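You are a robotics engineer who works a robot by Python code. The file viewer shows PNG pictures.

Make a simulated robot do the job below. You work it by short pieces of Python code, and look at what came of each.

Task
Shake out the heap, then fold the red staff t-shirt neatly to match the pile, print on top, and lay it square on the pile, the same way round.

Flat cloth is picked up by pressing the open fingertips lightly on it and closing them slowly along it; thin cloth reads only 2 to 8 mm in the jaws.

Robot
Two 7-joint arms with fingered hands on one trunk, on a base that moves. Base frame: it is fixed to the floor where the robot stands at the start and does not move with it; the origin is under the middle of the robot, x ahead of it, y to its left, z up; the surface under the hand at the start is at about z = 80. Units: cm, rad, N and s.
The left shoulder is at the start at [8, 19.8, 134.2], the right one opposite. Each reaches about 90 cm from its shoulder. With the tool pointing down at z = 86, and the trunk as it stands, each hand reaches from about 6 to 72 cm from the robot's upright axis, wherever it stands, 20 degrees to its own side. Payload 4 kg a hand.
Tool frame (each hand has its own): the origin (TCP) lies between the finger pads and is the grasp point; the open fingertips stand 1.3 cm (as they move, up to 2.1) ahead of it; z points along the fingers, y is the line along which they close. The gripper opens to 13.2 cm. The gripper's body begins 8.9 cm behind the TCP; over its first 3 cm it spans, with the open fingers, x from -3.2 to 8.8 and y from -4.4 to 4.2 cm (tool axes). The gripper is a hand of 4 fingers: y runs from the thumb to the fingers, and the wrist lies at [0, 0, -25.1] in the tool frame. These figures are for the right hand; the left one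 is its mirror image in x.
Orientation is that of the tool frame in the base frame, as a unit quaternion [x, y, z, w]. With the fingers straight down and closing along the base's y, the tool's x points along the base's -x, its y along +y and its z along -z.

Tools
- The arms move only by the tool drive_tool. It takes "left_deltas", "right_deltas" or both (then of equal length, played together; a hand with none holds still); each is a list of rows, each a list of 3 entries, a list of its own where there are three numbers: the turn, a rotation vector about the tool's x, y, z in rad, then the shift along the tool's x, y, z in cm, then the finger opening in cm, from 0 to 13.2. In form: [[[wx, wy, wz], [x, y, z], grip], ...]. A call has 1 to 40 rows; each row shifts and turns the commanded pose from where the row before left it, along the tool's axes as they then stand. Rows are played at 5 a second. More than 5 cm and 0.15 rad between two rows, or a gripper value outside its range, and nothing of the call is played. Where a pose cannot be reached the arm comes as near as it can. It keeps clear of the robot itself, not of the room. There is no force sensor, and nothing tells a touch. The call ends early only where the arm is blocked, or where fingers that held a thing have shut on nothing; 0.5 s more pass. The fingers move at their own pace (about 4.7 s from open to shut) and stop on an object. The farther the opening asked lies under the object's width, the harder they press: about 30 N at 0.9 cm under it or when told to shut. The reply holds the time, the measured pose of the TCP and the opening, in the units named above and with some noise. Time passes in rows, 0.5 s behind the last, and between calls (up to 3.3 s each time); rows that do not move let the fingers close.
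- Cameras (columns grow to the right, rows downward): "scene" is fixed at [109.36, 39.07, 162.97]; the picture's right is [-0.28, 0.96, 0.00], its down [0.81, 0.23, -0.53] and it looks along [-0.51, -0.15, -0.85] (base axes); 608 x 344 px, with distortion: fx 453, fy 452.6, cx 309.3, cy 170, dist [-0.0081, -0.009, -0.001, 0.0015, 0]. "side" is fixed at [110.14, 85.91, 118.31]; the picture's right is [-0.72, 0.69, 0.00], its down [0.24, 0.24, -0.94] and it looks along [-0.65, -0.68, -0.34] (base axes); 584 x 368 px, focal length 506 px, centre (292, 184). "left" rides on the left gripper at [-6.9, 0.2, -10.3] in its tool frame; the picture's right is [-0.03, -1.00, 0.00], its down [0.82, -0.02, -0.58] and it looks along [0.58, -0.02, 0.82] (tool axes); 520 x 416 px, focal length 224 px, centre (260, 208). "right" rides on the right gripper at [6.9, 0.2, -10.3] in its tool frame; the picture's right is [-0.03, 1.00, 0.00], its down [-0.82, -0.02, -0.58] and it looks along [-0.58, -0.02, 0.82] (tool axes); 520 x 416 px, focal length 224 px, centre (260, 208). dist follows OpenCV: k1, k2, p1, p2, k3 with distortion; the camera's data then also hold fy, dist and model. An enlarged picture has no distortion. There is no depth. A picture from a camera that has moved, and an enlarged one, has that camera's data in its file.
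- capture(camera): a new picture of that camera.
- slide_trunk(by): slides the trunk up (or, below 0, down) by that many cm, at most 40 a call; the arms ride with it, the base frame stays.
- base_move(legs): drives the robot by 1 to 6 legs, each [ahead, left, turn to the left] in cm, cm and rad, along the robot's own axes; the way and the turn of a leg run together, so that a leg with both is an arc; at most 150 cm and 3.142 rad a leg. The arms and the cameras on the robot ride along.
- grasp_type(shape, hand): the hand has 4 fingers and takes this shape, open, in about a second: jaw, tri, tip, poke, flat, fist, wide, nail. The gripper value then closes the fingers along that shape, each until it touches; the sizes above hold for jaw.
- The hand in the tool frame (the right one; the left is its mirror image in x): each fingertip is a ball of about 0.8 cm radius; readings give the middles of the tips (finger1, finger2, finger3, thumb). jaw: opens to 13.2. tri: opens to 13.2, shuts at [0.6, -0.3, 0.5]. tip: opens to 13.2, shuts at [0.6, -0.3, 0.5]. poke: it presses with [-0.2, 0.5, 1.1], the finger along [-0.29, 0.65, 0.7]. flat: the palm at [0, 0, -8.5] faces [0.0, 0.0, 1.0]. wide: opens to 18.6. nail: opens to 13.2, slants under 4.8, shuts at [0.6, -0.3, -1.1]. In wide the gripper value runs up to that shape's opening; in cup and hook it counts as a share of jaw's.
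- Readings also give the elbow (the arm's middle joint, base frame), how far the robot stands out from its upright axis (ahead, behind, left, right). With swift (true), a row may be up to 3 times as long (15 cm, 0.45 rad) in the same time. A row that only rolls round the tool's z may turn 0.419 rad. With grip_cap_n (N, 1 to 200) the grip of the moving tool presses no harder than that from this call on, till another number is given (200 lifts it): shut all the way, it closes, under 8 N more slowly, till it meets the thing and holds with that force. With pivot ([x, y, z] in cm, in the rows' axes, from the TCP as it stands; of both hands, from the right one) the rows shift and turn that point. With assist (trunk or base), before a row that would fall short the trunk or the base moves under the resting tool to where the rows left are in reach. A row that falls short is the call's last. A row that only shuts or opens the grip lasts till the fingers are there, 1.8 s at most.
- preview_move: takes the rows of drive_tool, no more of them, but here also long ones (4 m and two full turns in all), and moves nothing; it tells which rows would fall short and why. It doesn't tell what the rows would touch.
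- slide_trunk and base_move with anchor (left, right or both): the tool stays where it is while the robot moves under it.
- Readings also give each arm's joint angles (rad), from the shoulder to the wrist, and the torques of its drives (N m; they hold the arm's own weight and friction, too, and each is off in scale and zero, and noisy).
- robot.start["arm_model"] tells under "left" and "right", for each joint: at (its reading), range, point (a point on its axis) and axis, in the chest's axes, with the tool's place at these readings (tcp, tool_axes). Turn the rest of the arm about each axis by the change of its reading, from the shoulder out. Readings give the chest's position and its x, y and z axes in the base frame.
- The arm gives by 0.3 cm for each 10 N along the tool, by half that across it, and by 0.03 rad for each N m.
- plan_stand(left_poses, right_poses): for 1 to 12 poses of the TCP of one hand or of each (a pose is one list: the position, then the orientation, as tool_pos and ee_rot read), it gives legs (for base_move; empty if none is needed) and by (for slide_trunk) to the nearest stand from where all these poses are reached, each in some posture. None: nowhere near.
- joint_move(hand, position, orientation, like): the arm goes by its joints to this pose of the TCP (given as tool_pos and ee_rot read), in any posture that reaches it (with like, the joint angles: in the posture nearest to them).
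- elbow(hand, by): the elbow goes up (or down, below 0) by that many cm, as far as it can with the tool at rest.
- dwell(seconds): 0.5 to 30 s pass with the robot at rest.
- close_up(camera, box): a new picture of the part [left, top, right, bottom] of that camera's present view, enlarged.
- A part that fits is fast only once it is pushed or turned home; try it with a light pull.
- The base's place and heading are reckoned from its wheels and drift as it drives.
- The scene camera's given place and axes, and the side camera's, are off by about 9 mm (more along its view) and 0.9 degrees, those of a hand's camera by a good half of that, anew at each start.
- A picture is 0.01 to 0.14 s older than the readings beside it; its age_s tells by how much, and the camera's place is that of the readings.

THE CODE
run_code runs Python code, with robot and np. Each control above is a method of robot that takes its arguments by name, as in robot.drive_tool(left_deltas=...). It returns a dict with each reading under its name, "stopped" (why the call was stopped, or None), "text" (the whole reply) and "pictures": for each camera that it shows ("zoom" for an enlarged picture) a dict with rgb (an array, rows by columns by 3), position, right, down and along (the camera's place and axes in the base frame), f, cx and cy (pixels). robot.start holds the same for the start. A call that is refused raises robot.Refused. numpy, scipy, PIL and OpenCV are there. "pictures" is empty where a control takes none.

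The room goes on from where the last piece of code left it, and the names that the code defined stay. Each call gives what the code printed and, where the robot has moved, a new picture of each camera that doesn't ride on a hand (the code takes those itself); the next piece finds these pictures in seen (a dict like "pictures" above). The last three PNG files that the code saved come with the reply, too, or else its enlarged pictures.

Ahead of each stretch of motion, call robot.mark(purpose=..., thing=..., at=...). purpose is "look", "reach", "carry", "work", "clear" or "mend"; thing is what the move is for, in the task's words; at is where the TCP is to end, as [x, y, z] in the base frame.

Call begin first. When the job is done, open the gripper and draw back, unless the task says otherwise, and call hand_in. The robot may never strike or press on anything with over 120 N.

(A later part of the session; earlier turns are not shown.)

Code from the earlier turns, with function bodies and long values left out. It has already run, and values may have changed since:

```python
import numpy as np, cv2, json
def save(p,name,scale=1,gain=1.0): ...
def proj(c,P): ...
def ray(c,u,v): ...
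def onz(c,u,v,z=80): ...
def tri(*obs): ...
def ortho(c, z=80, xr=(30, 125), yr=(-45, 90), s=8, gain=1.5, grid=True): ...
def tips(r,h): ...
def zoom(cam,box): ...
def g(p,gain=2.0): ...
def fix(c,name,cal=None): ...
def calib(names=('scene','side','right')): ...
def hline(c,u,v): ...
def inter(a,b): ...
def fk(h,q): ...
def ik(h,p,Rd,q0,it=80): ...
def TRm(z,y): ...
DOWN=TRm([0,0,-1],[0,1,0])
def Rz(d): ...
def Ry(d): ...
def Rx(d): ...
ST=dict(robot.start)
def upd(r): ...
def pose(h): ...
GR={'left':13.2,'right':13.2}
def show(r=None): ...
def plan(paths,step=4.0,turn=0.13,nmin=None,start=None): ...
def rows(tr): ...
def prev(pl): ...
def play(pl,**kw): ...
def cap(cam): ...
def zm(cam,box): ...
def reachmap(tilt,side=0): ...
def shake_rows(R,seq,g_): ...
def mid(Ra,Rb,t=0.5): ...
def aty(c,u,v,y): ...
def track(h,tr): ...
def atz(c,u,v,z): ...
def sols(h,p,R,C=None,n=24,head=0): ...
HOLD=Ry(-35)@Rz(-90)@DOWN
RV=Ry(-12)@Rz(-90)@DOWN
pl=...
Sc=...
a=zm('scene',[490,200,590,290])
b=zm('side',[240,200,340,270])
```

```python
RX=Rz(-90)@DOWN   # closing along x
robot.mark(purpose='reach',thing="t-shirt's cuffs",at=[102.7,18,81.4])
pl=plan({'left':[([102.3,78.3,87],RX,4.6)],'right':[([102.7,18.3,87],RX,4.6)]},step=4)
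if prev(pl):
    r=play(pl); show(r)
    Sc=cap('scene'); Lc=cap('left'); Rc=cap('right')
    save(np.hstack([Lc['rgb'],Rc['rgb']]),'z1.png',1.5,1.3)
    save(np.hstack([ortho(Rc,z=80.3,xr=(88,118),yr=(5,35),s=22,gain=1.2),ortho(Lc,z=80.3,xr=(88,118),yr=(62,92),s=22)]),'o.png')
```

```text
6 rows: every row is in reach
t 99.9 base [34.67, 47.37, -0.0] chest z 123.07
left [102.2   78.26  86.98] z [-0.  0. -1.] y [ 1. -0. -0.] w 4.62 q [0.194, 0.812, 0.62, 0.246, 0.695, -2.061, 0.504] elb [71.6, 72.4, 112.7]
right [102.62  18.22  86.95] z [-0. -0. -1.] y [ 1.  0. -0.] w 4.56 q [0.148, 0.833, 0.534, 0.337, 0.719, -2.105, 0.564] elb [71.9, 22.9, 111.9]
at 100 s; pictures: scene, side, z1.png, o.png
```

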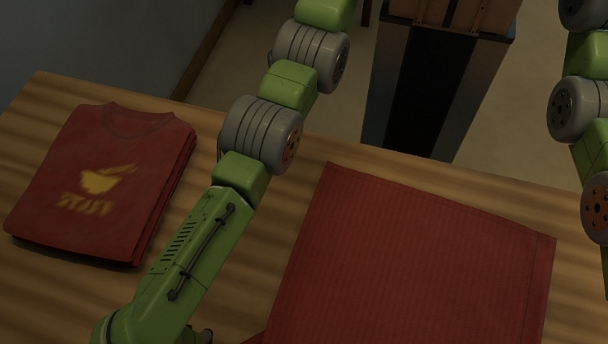

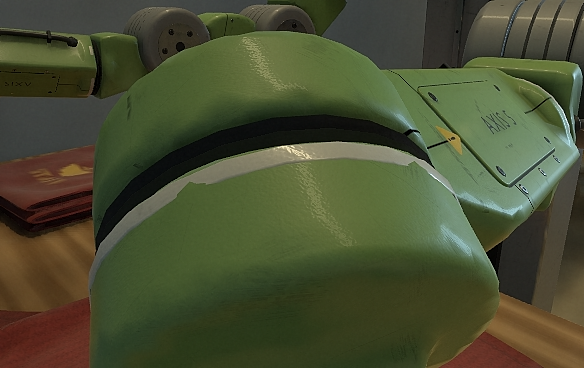

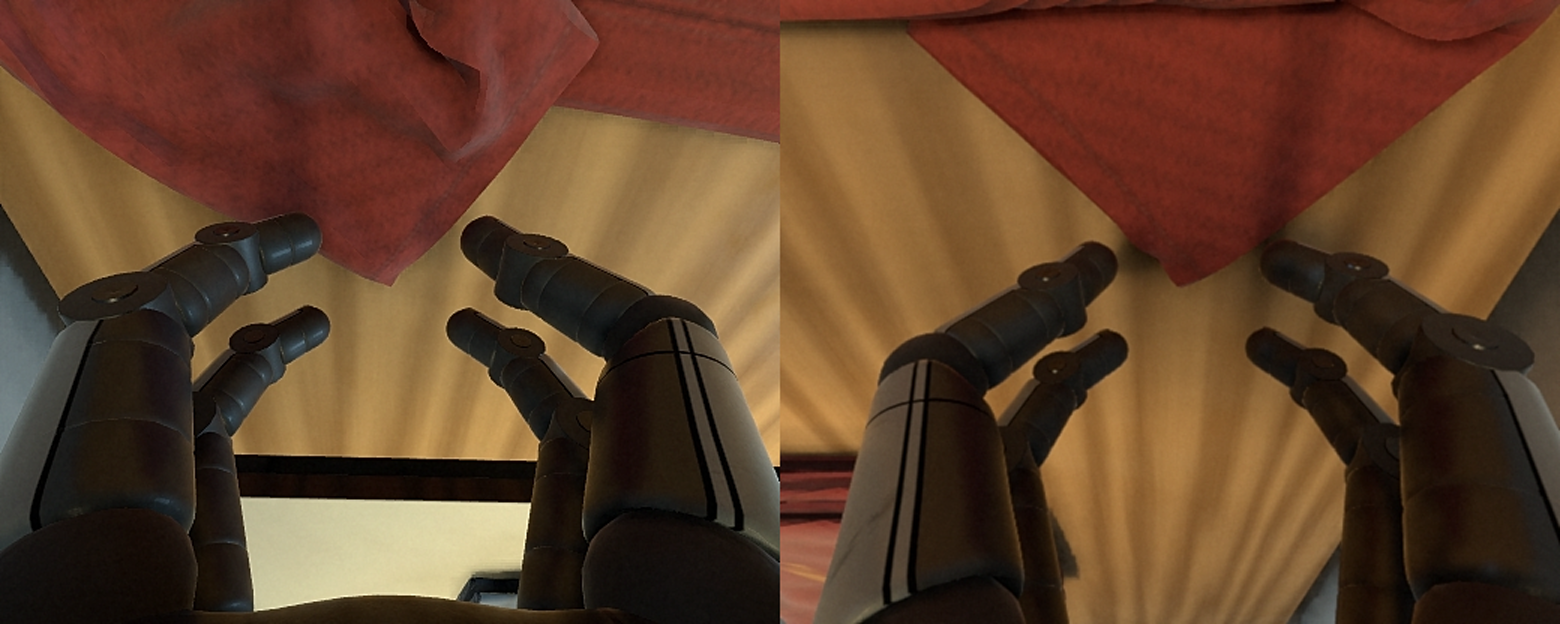

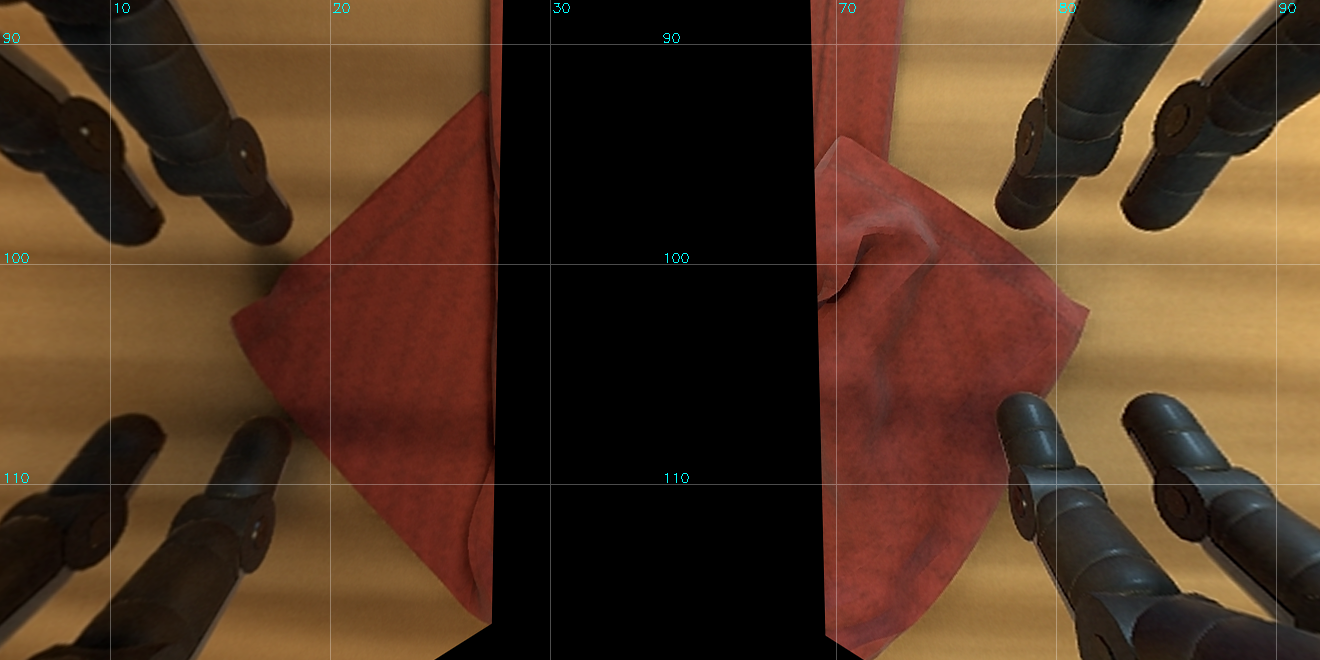

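```python
pl=plan({'left':[([102.6,78.0,81.4],RX,4.8)],'right':[([103,19.0,81.4],RX,4.8)]},step=1.5)
prev(pl); r=play(pl); show(r)
for h in('left','right'): print(ST[h+'_fingertips'],ST[h+'_joint torques'])
def close(hands,g0,n=9,shift=None):
    kw={}
    for h in hands:
        R=pose(h)[1]; d=(R.T@np.array(shift[h],float)/n).tolist() if shift else [0,0,0]
        kw[h+'_deltas']=[[[0,0,0],d,float(x)] for x in np.linspace(GR[h],0,n+1)[1:]]+[[[0,0,0],[0,0,0],0.]]
        GR[h]=0
    return upd(robot.drive_tool(**kw))
r=close(('left','right'),4.8); show(r)
for h in('left','right'): print(ST[h+'_fingertips'],ST[h+'_joint torques'])
save(np.hstack([g(zm('left',[160,100,360,260]),1.6),g(zm('right',[160,110,360,270]),1.4)]),'z1.png',1.5)
```

```text
4 rows: every row is in reach
t 101.2 base [34.67, 47.37, -0.0] chest z 123.09
left [102.72  77.99  81.52] z [ 0.  0. -1.] y [ 1. -0.  0.] w 4.79 q [0.187, 0.881, 0.4, 0.271, 0.599, -1.876, 0.414] elb [72.4, 72.4, 111.1]
right [103.18  19.02  81.54] z [ 0.  0. -1.] y [ 1.   -0.01  0.  ] w 4.73 q [0.136, 0.899, 0.332, 0.342, 0.616, -1.906, 0.48] elb [72.6, 23.2, 110.4]
[[-1.81, 3.14, 0.47], [1.84, 3.17, 0.51], [1.85, -3.19, 0.48], [-1.78, -3.21, 0.51]] [-0.28, 24.1, 17.4, 5.43, -0.09, 0.12, -0.17]
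[[1.8, 3.21, 0.57], [-1.76, 3.2, 0.49], [-1.78, -3.3, 0.51], [1.84, -3.25, 0.51]] [-1.04, 18.44, 10.92, 5.23, 0.21, 0.02, -0.23]
t 105.3 base [34.67, 47.37, -0.0] chest z 123.08
left [102.59  77.96  81.37] z [-0.  0. -1.] y [ 1. -0. -0.] w 1.16 q [0.187, 0.867, 0.414, 0.272, 0.602, -1.883, 0.417] elb [72.3, 72.4, 110.9]
right [103.08  19.1   81.36] z [ 0.  0. -1.] y [ 1.   -0.01  0.  ] w 1.29 q [0.136, 0.883, 0.346, 0.347, 0.62, -1.913, 0.482] elb [72.4, 23.3, 110.2]
[[-1.87, 0.76, 0.17], [1.81, 0.81, 0.22], [1.79, -0.83, 0.24], [-1.77, -0.91, 0.26]] [-0.81, 26.17, 18.1, 5.79, 0.04, 0.14, -0.09]
[[1.75, 0.7, 0.09], [-1.81, 0.86, 0.2], [-1.81, -0.76, 0.16], [1.73, -1.05, 0.33]] [-0.43, 18.39, 12.19, 6.04, 0.11, -0.32, -0.15]
at 105 s; pictures: scene, side, z1.png
```

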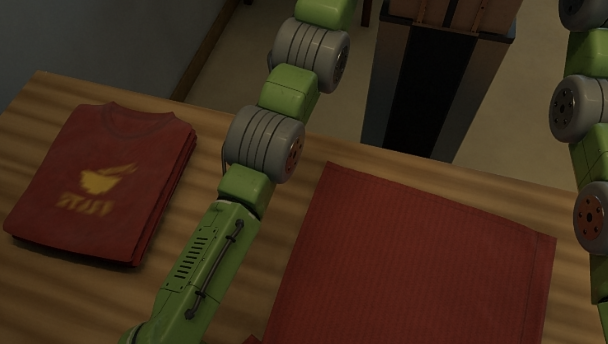

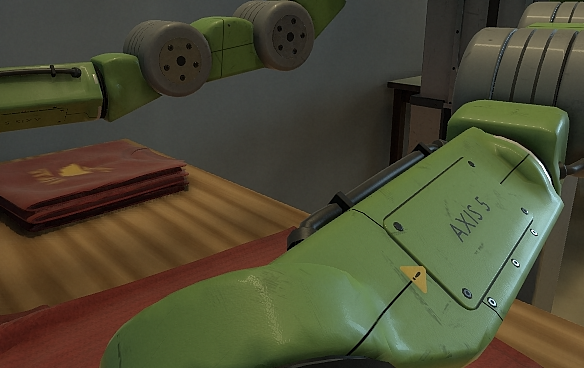

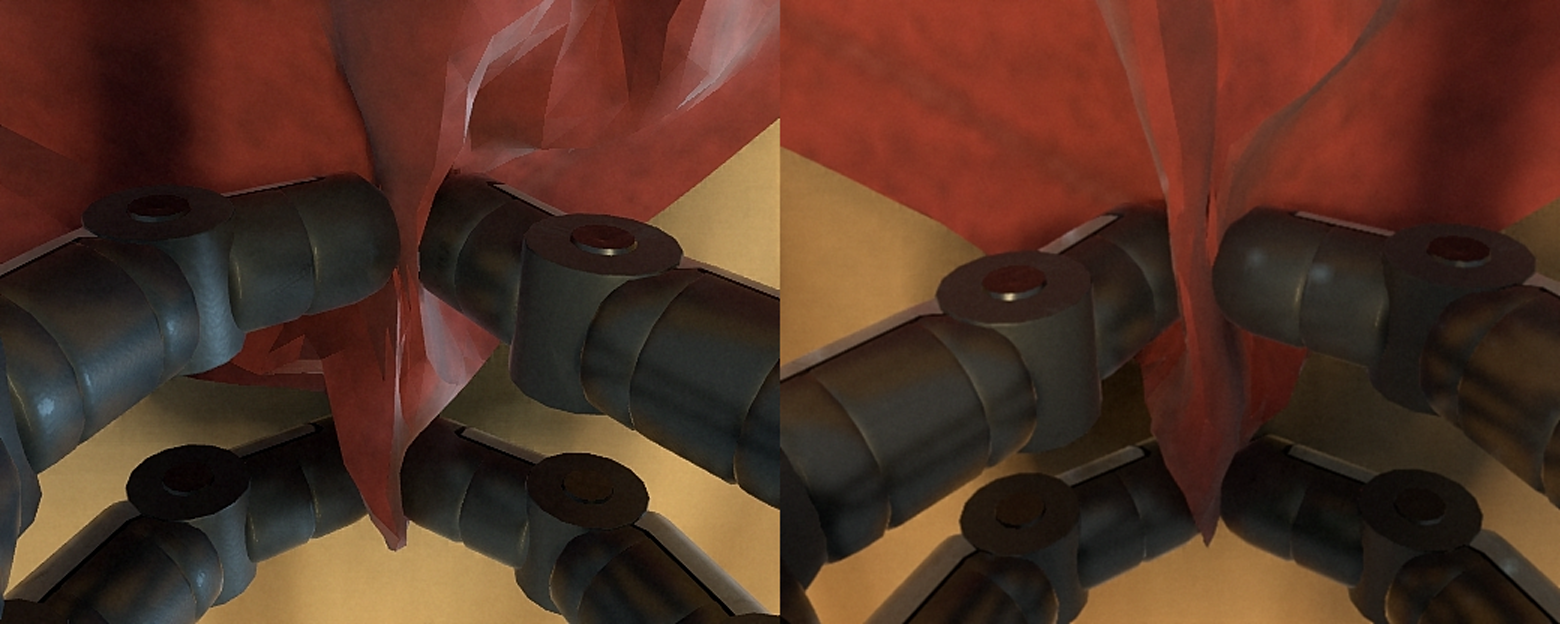

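```python
robot.mark(purpose='work',thing="spread the t-shirt's sleeves",at=[108,15,86])
RT=Ry(-20)@RX
pl=plan({'left':[([105,80.5,86],mid(RX,RT),0),([110,83,87],RT,0)],'right':[([105,17,86],mid(RX,RT),0),([108,15,87],RT,0)]},step=1.8)
if prev(pl):
    r=play(pl); show(r)
    Sc=cap('scene'); Lc=cap('left'); Rc=cap('right')
    save(np.hstack([Lc['rgb'],Rc['rgb']]),'z1.png',1.5,1.3)
```

```text
7 rows: every row is in reach
t 107.3 base [34.67, 47.37, -0.0] chest z 123.4
left [109.94  83.02  87.  ] z [ 0.34 -0.   -0.94] y [0.94 0.   0.34] w 1.16 q [0.276, 0.834, 0.407, 0.471, 0.59, -1.642, 0.222] elb [71.3, 74.8, 110.1]
right [107.98  15.02  86.99] z [ 0.34  0.01 -0.94] y [0.94 0.   0.34] w 1.29 q [0.216, 0.665, 0.487, 0.674, 0.639, -1.787, 0.337] elb [69.2, 21.5, 106.7]
at 108 s; pictures: scene, side, z1.png
```

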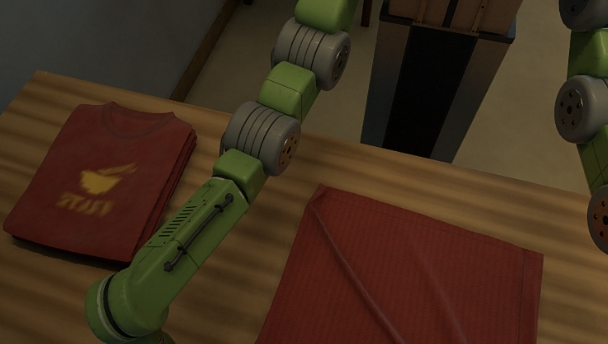

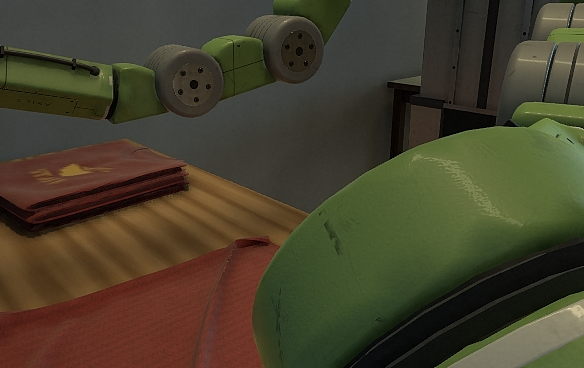

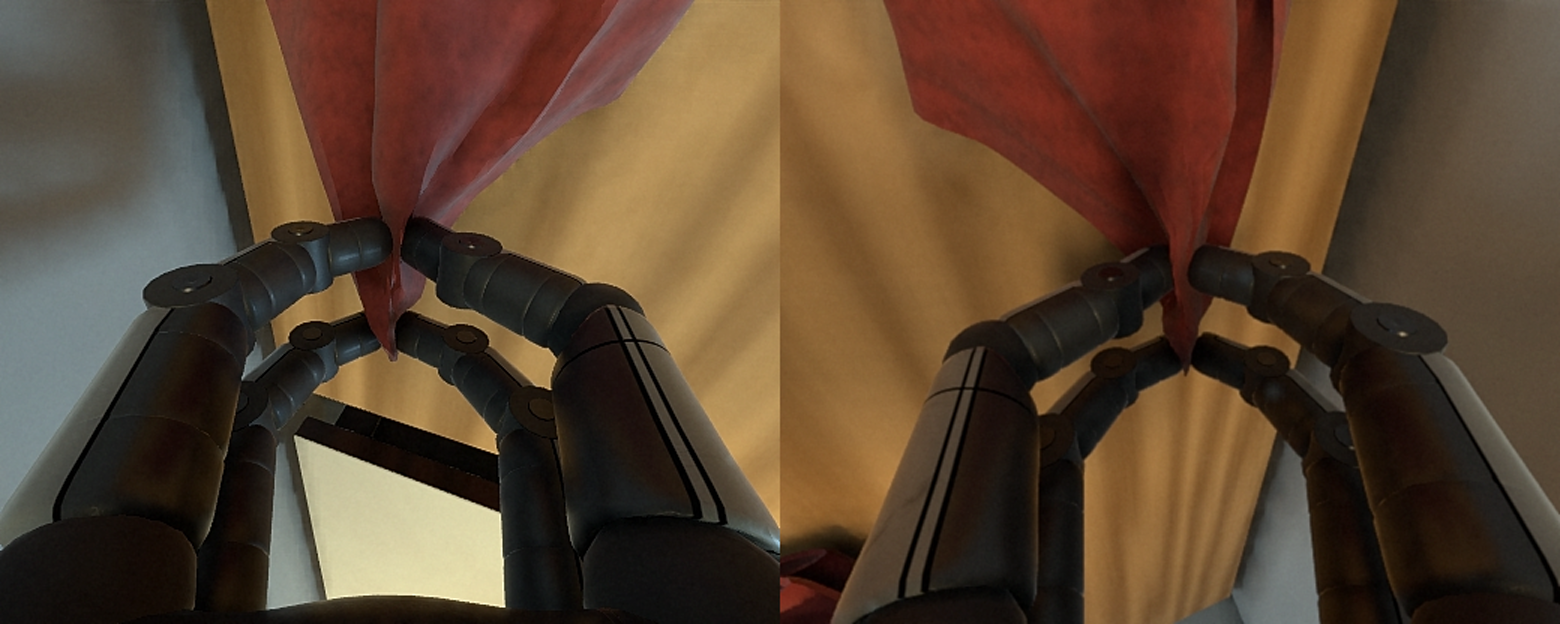

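```python
save(ortho(Sc,xr=(40,110),yr=(-10,100),s=10),'o.png')
save(zm('side',[0,200,300,368]),'z2.png',2,1.8)
save(zm('scene',[280,165,380,230]),'z3.png',1.5,2)
```

```text
at 111 s; pictures: o.png, z2.png, z3.png
```

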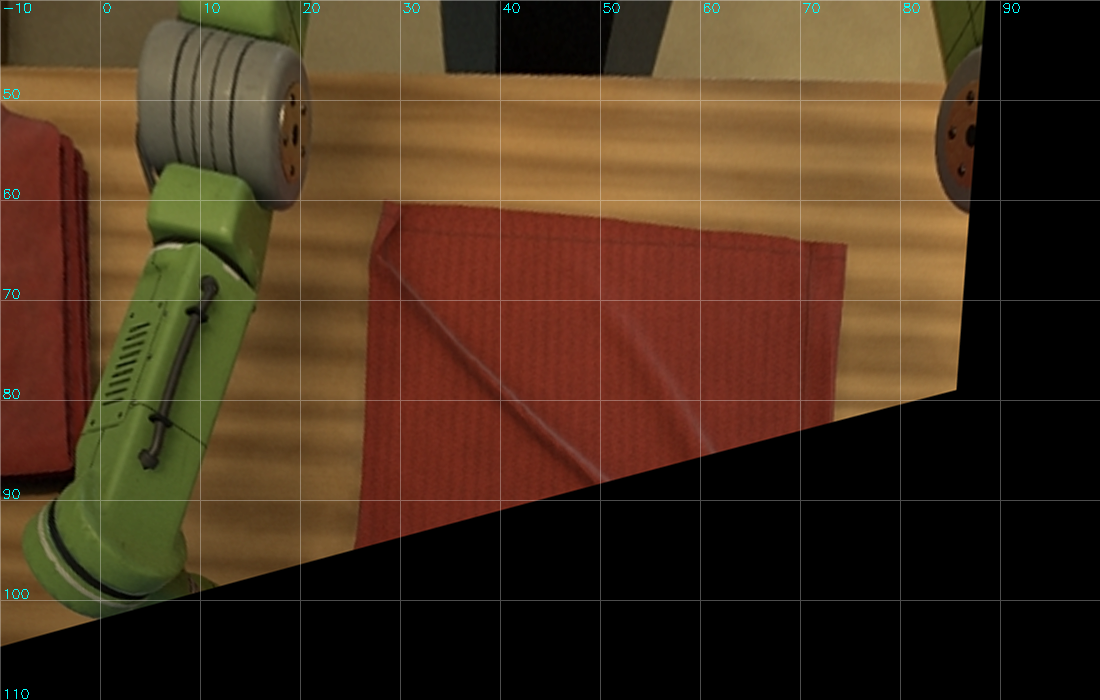

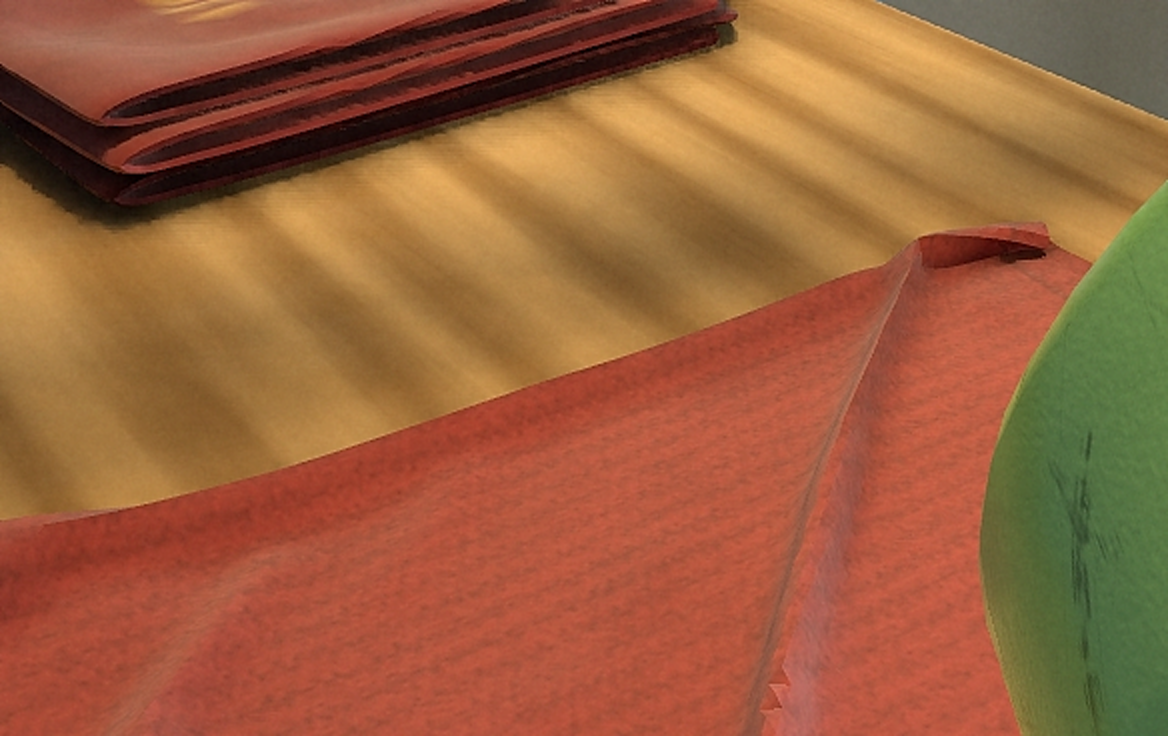

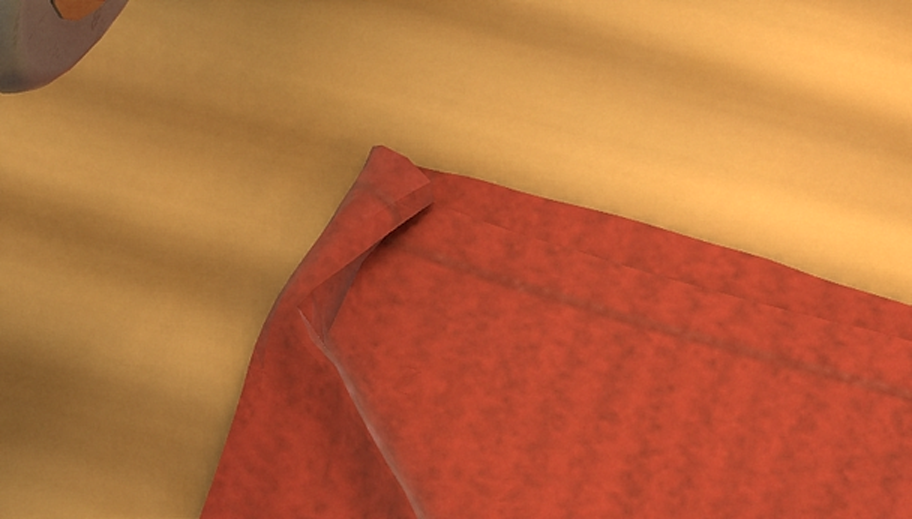

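```python
RT=Ry(-14)@RX
pl=plan({'left':[([108,83.3,82.4],RT,0)],'right':[([106.5,14.7,82.4],RT,0)]},step=1.8)
if prev(pl):
    r=play(pl)
    robot.mark(purpose='clear',thing="t-shirt's cuffs",at=[95,32,104])
    r=upd(robot.drive_tool(left_deltas=[[[0,0,0],[0,0,0],4.]],right_deltas=[[[0,0,0],[0,0,0],4.]])); GR.update(left=4,right=4)
    RV=Ry(-10)@RX
    pl=plan({'left':[([107,83,88],RT,4.5),([96,68,103],RV,5)],'right':[([105.5,15,88],RT,4.5),([96,32,103],RV,5)]},step=[2.5,4])
    if prev(pl):
        r=play(pl); show(r)
        Sc=cap('scene'); Lc=cap('left'); Rc=cap('right')
        save(np.hstack([Lc['rgb'],Rc['rgb']]),'z1.png',1.5,1.3)
        save(np.hstack([ortho(Rc,xr=(70,130),yr=(0,50),s=12,gain=1.2),ortho(Lc,xr=(70,130),yr=(50,100),s=12)]),'o.png')
```

```text
3 rows: every row is in reach
10 rows: every row is in reach
t 116.6 base [34.67, 47.37, -0.0] chest z 123.4
left [ 96.02  68.01 103.01] z [ 0.17  0.   -0.99] y [0.99 0.   0.17] w 5.0 q [0.024, 0.316, 1.524, 0.272, 1.0, -2.519, 0.981] elb [63.3, 67.4, 115.4]
right [ 96.14  32.06 103.06] z [ 0.17 -0.   -0.99] y [ 0.99 -0.    0.17] w 5.0 q [-0.098, 0.339, 1.421, 0.391, 1.051, -2.606, 1.155] elb [64.0, 29.4, 114.3]
at 117 s; pictures: scene, side, z1.png, o.png
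```

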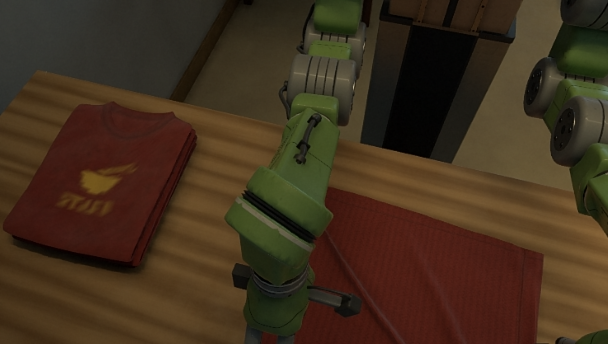

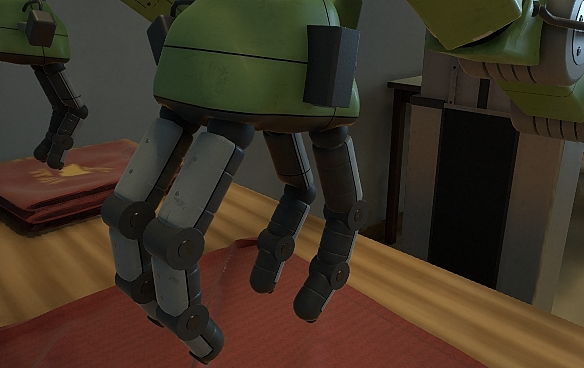

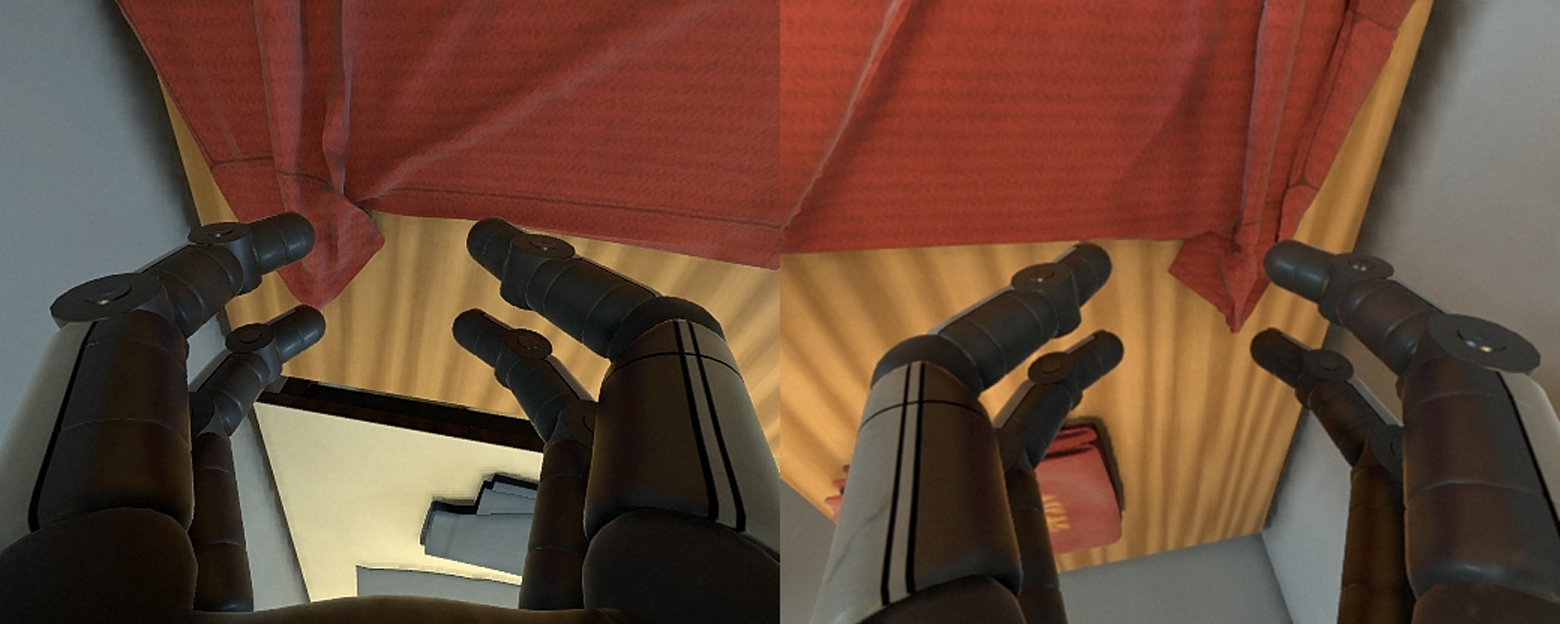

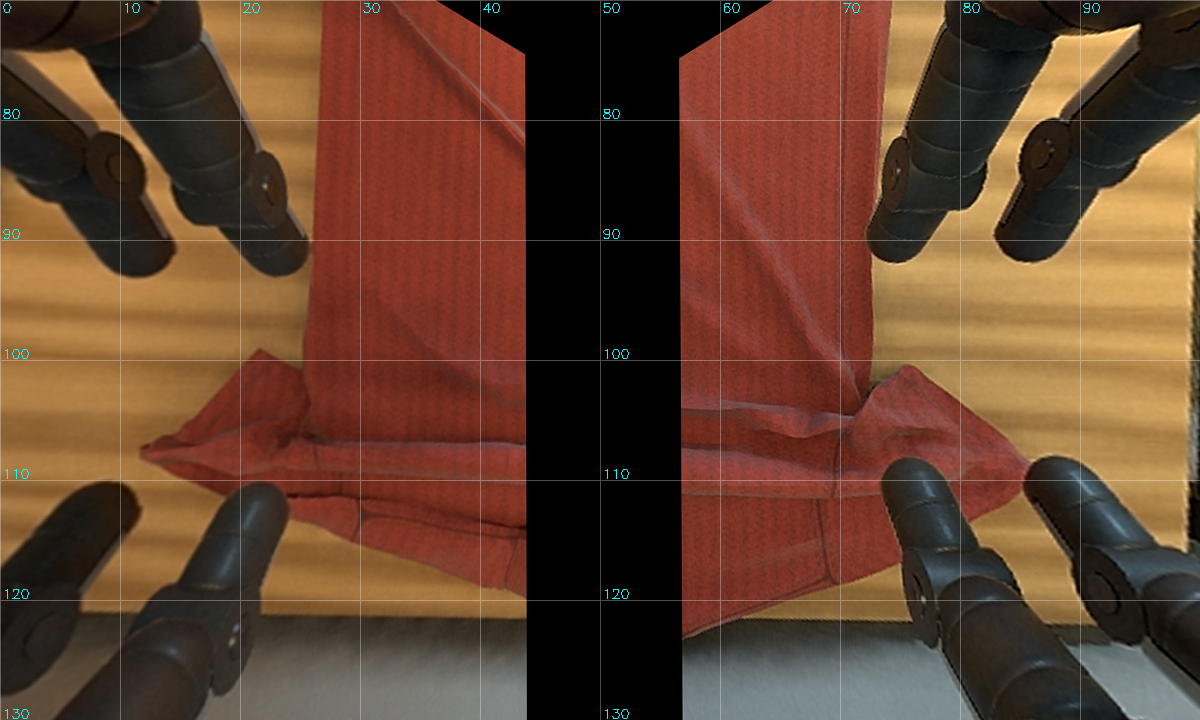

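```python
DL=Rz(180)@DOWN; DR=DOWN.copy()
robot.mark(purpose='reach',thing="t-shirt's hem corners",at=[63,28.6,81.4])
r=upd(robot.base_move(legs=[[-32,3,0]])); show(r)
pl=plan({'left':[([65,73,89],DL,4.6)],'right':[([61.5,28.6,89],DR,4.6)]},step=4,turn=0.14)
if prev(pl):
    r=play(pl); show(r)
    Sc=cap('scene'); Lc=cap('left'); Rc=cap('right')
    save(np.hstack([Rc['rgb'],Lc['rgb']]),'z1.png',1.5,1.3)
    save(np.hstack([ortho(Rc,z=80.4,xr=(52,82),yr=(15,45),s=22,gain=1.2),ortho(Lc,z=80.4,xr=(52,82),yr=(58,88),s=22)]),'o.png')
```

```text
t 119.3 base [3.24, 50.55, 0.007] chest z 123.4
left [ 63.87  71.55 103.1 ] z [ 0.17  0.   -0.99] y [0.99 0.01 0.17] w 5.0 q [0.024, 0.318, 1.524, 0.269, 1.002, -2.519, 0.983] elb [31.3, 70.6, 115.4]
right [ 64.29  35.62 103.15] z [ 0.17  0.   -0.98] y [0.98 0.01 0.17] w 5.0 q [-0.098, 0.339, 1.422, 0.391, 1.052, -2.606, 1.155] elb [32.3, 32.7, 114.3]
12 rows: every row is in reach
t 122.5 base [3.25, 50.56, 0.007] chest z 123.2
left [65.02 72.99 88.96] z [-0.   -0.01 -1.  ] y [-0.   -1.    0.01] w 4.62 q [0.052, 0.428, 0.867, 0.639, 0.995, -2.506, -0.639] elb [34.9, 71.4, 106.8]
right [61.49 28.51 88.97] z [-0.  0. -1.] y [0. 1. 0.] w 4.66 q [0.045, 0.213, 1.086, 0.672, 1.059, -2.59, -0.555] elb [31.7, 29.7, 105.7]
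at 122 s; pictures: scene, side, z1.png, o.png
```

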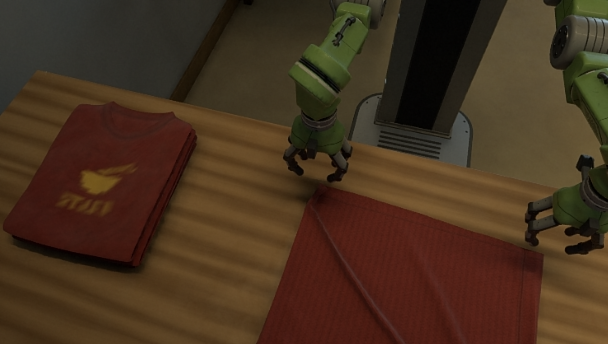

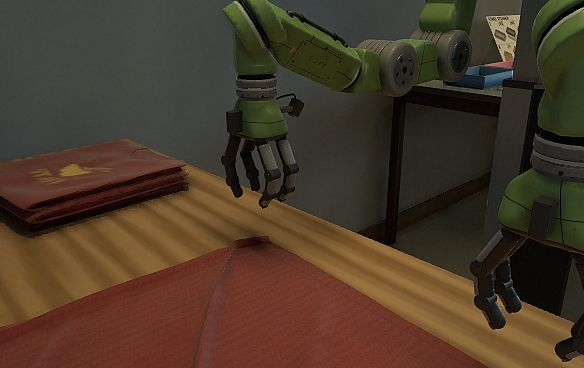

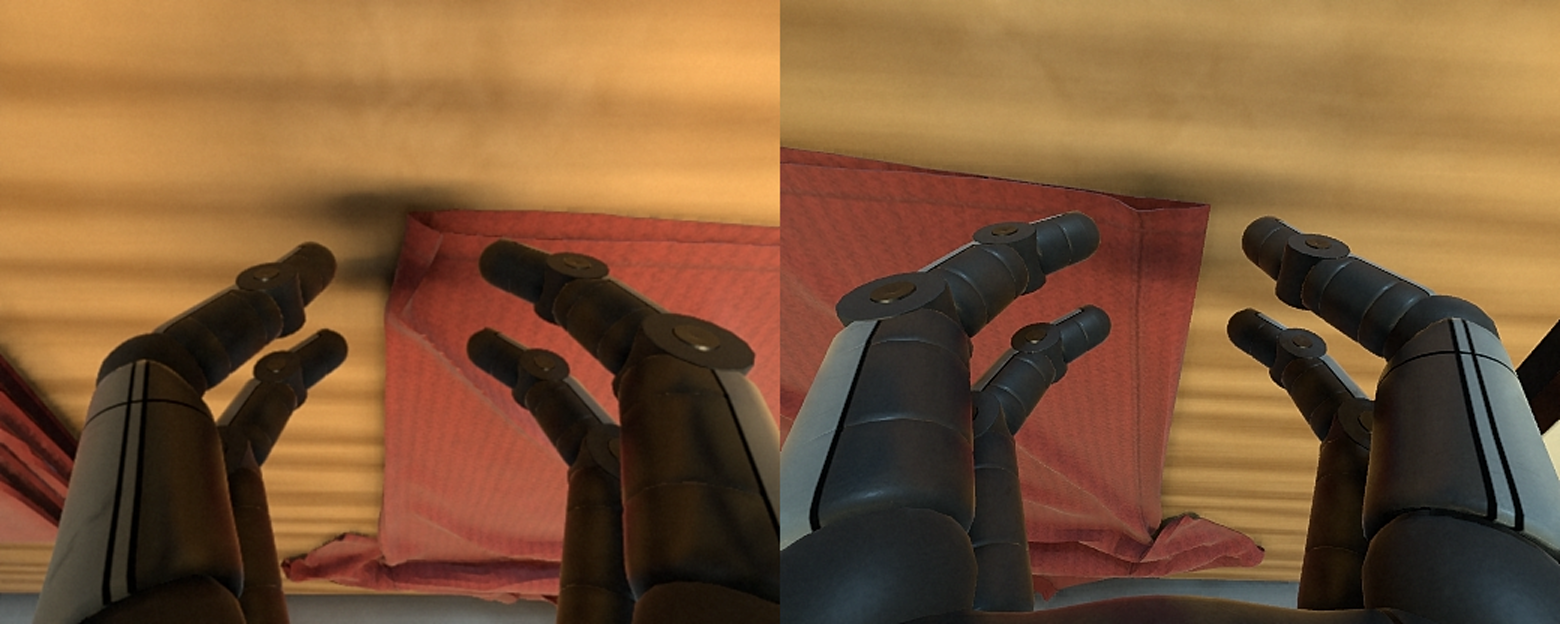

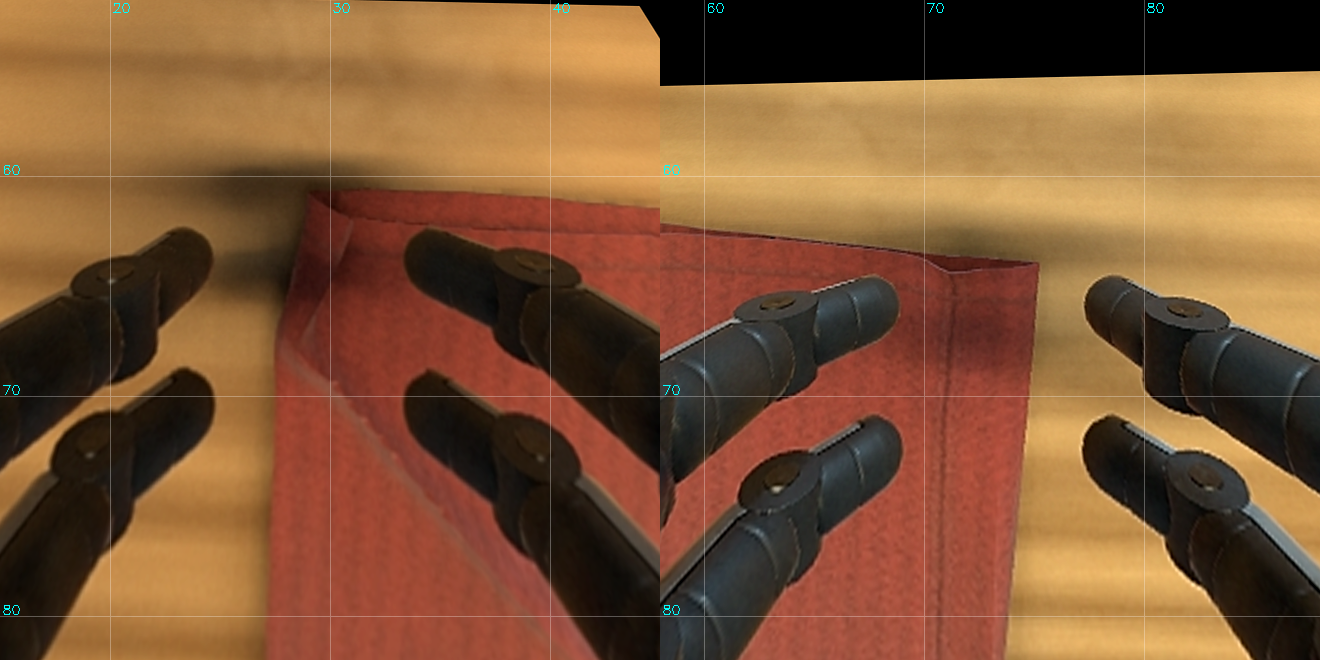

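```python
pl=plan({'left':[([66.8,73.2,81.4],DL,4.4)],'right':[([63.7,29.7,81.4],DR,4.2)]},step=1.8)
if prev(pl):
    r=play(pl); r=close(('left','right'),4.4,n=8); show(r)
    for h in('left','right'): print(ST[h+'_fingertips'])
    save(np.hstack([g(zm('right',[160,110,360,270]),1.4),g(zm('left',[160,100,360,260]),1.6)]),'z1.png',1.5)
```

```text
5 rows: every row is in reach
t 127.6 base [3.25, 50.56, 0.007] chest z 123.21
left [66.93 73.29 81.44] z [-0.  0. -1.] y [-0. -1. -0.] w 1.16 q [0.052, 0.541, 0.562, 0.66, 0.775, -2.201, -0.852] elb [36.1, 71.5, 104.5]
right [63.77 29.76 81.41] z [ 0. -0. -1.] y [ 0.  1. -0.] w 1.29 q [0.017, 0.321, 0.764, 0.737, 0.829, -2.288, -0.75] elb [32.9, 30.2, 102.6]
[[-1.86, 0.74, 0.06], [1.82, 0.79, 0.17], [1.73, -0.77, 0.3], [-1.81, -0.78, 0.15]]
[[1.85, 0.55, 0.05], [-1.8, 0.88, 0.19], [-1.78, -0.68, 0.18], [1.82, -0.91, 0.25]]
at 128 s; pictures: scene, side, z1.png
```

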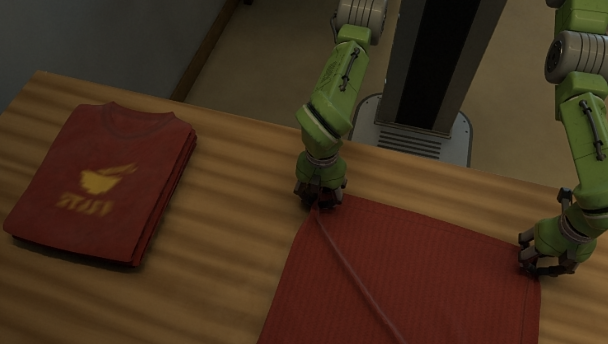

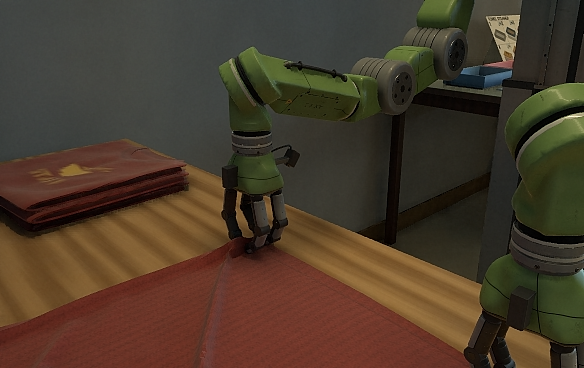

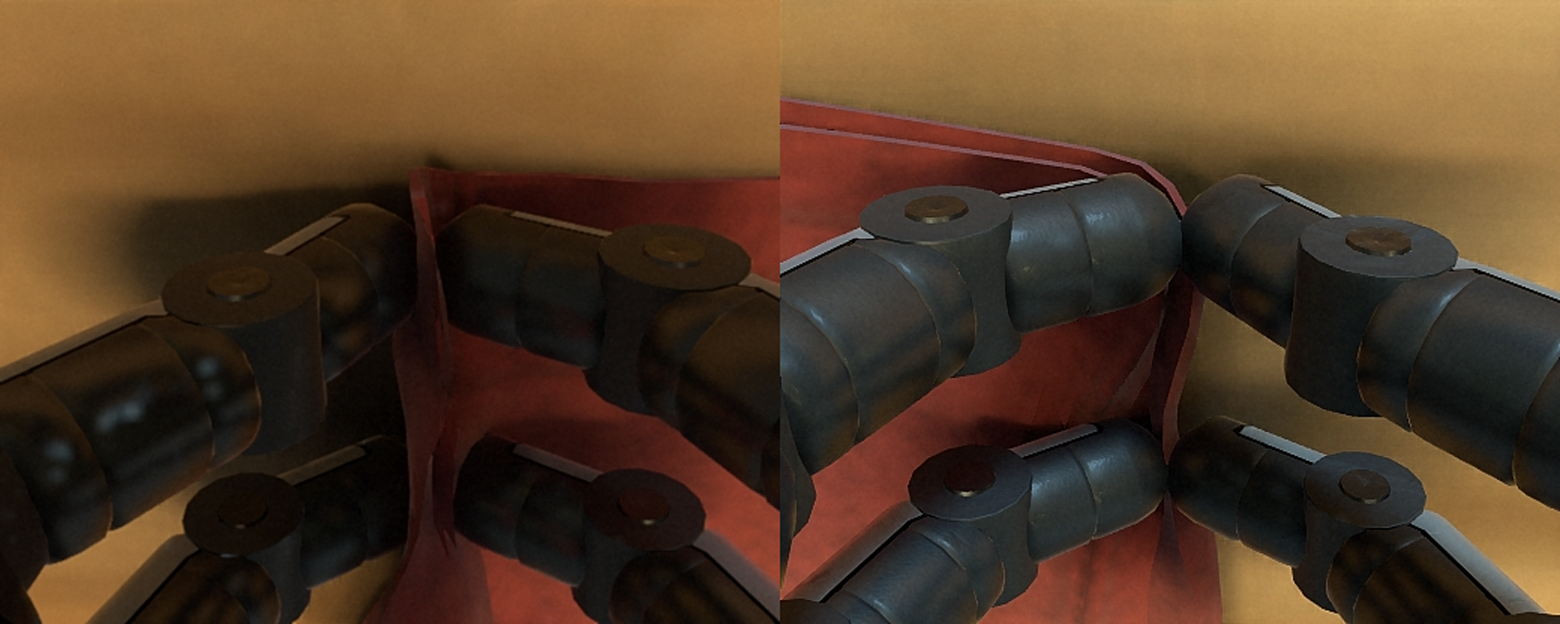

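```python
robot.mark(purpose='work',thing='smooth the t-shirt: draw it straight by the hem',at=[55,28,82])
pl=plan({'left':[([65,73.6,85],DL,0),([60,74,87],DL,0)],'right':[([62.5,29.2,85],DR,0),([59.5,28.5,87],DR,0)]},step=1.6)
if prev(pl):
    r=play(pl); show(r)
    Sc=cap('scene'); Lc=cap('left'); Rc=cap('right')
    save(np.hstack([Rc['rgb'],Lc['rgb']]),'z1.png',1.5,1.3)
```

```text
6 rows: every row is in reach
t 129.3 base [3.25, 50.56, 0.007] chest z 123.68
left [59.88 73.97 87.  ] z [ 0.01  0.   -1.  ] y [ 0. -1. -0.] w 1.16 q [0.075, 0.157, 0.981, 0.846, 1.065, -2.602, -0.581] elb [30.2, 71.6, 103.3]
right [59.47 28.5  87.  ] z [ 0.    0.01 -1.  ] y [-0.    1.    0.01] w 1.26 q [0.051, 0.112, 1.04, 0.827, 1.072, -2.601, -0.552] elb [29.7, 29.7, 103.5]
at 130 s; pictures: scene, side, z1.png
```

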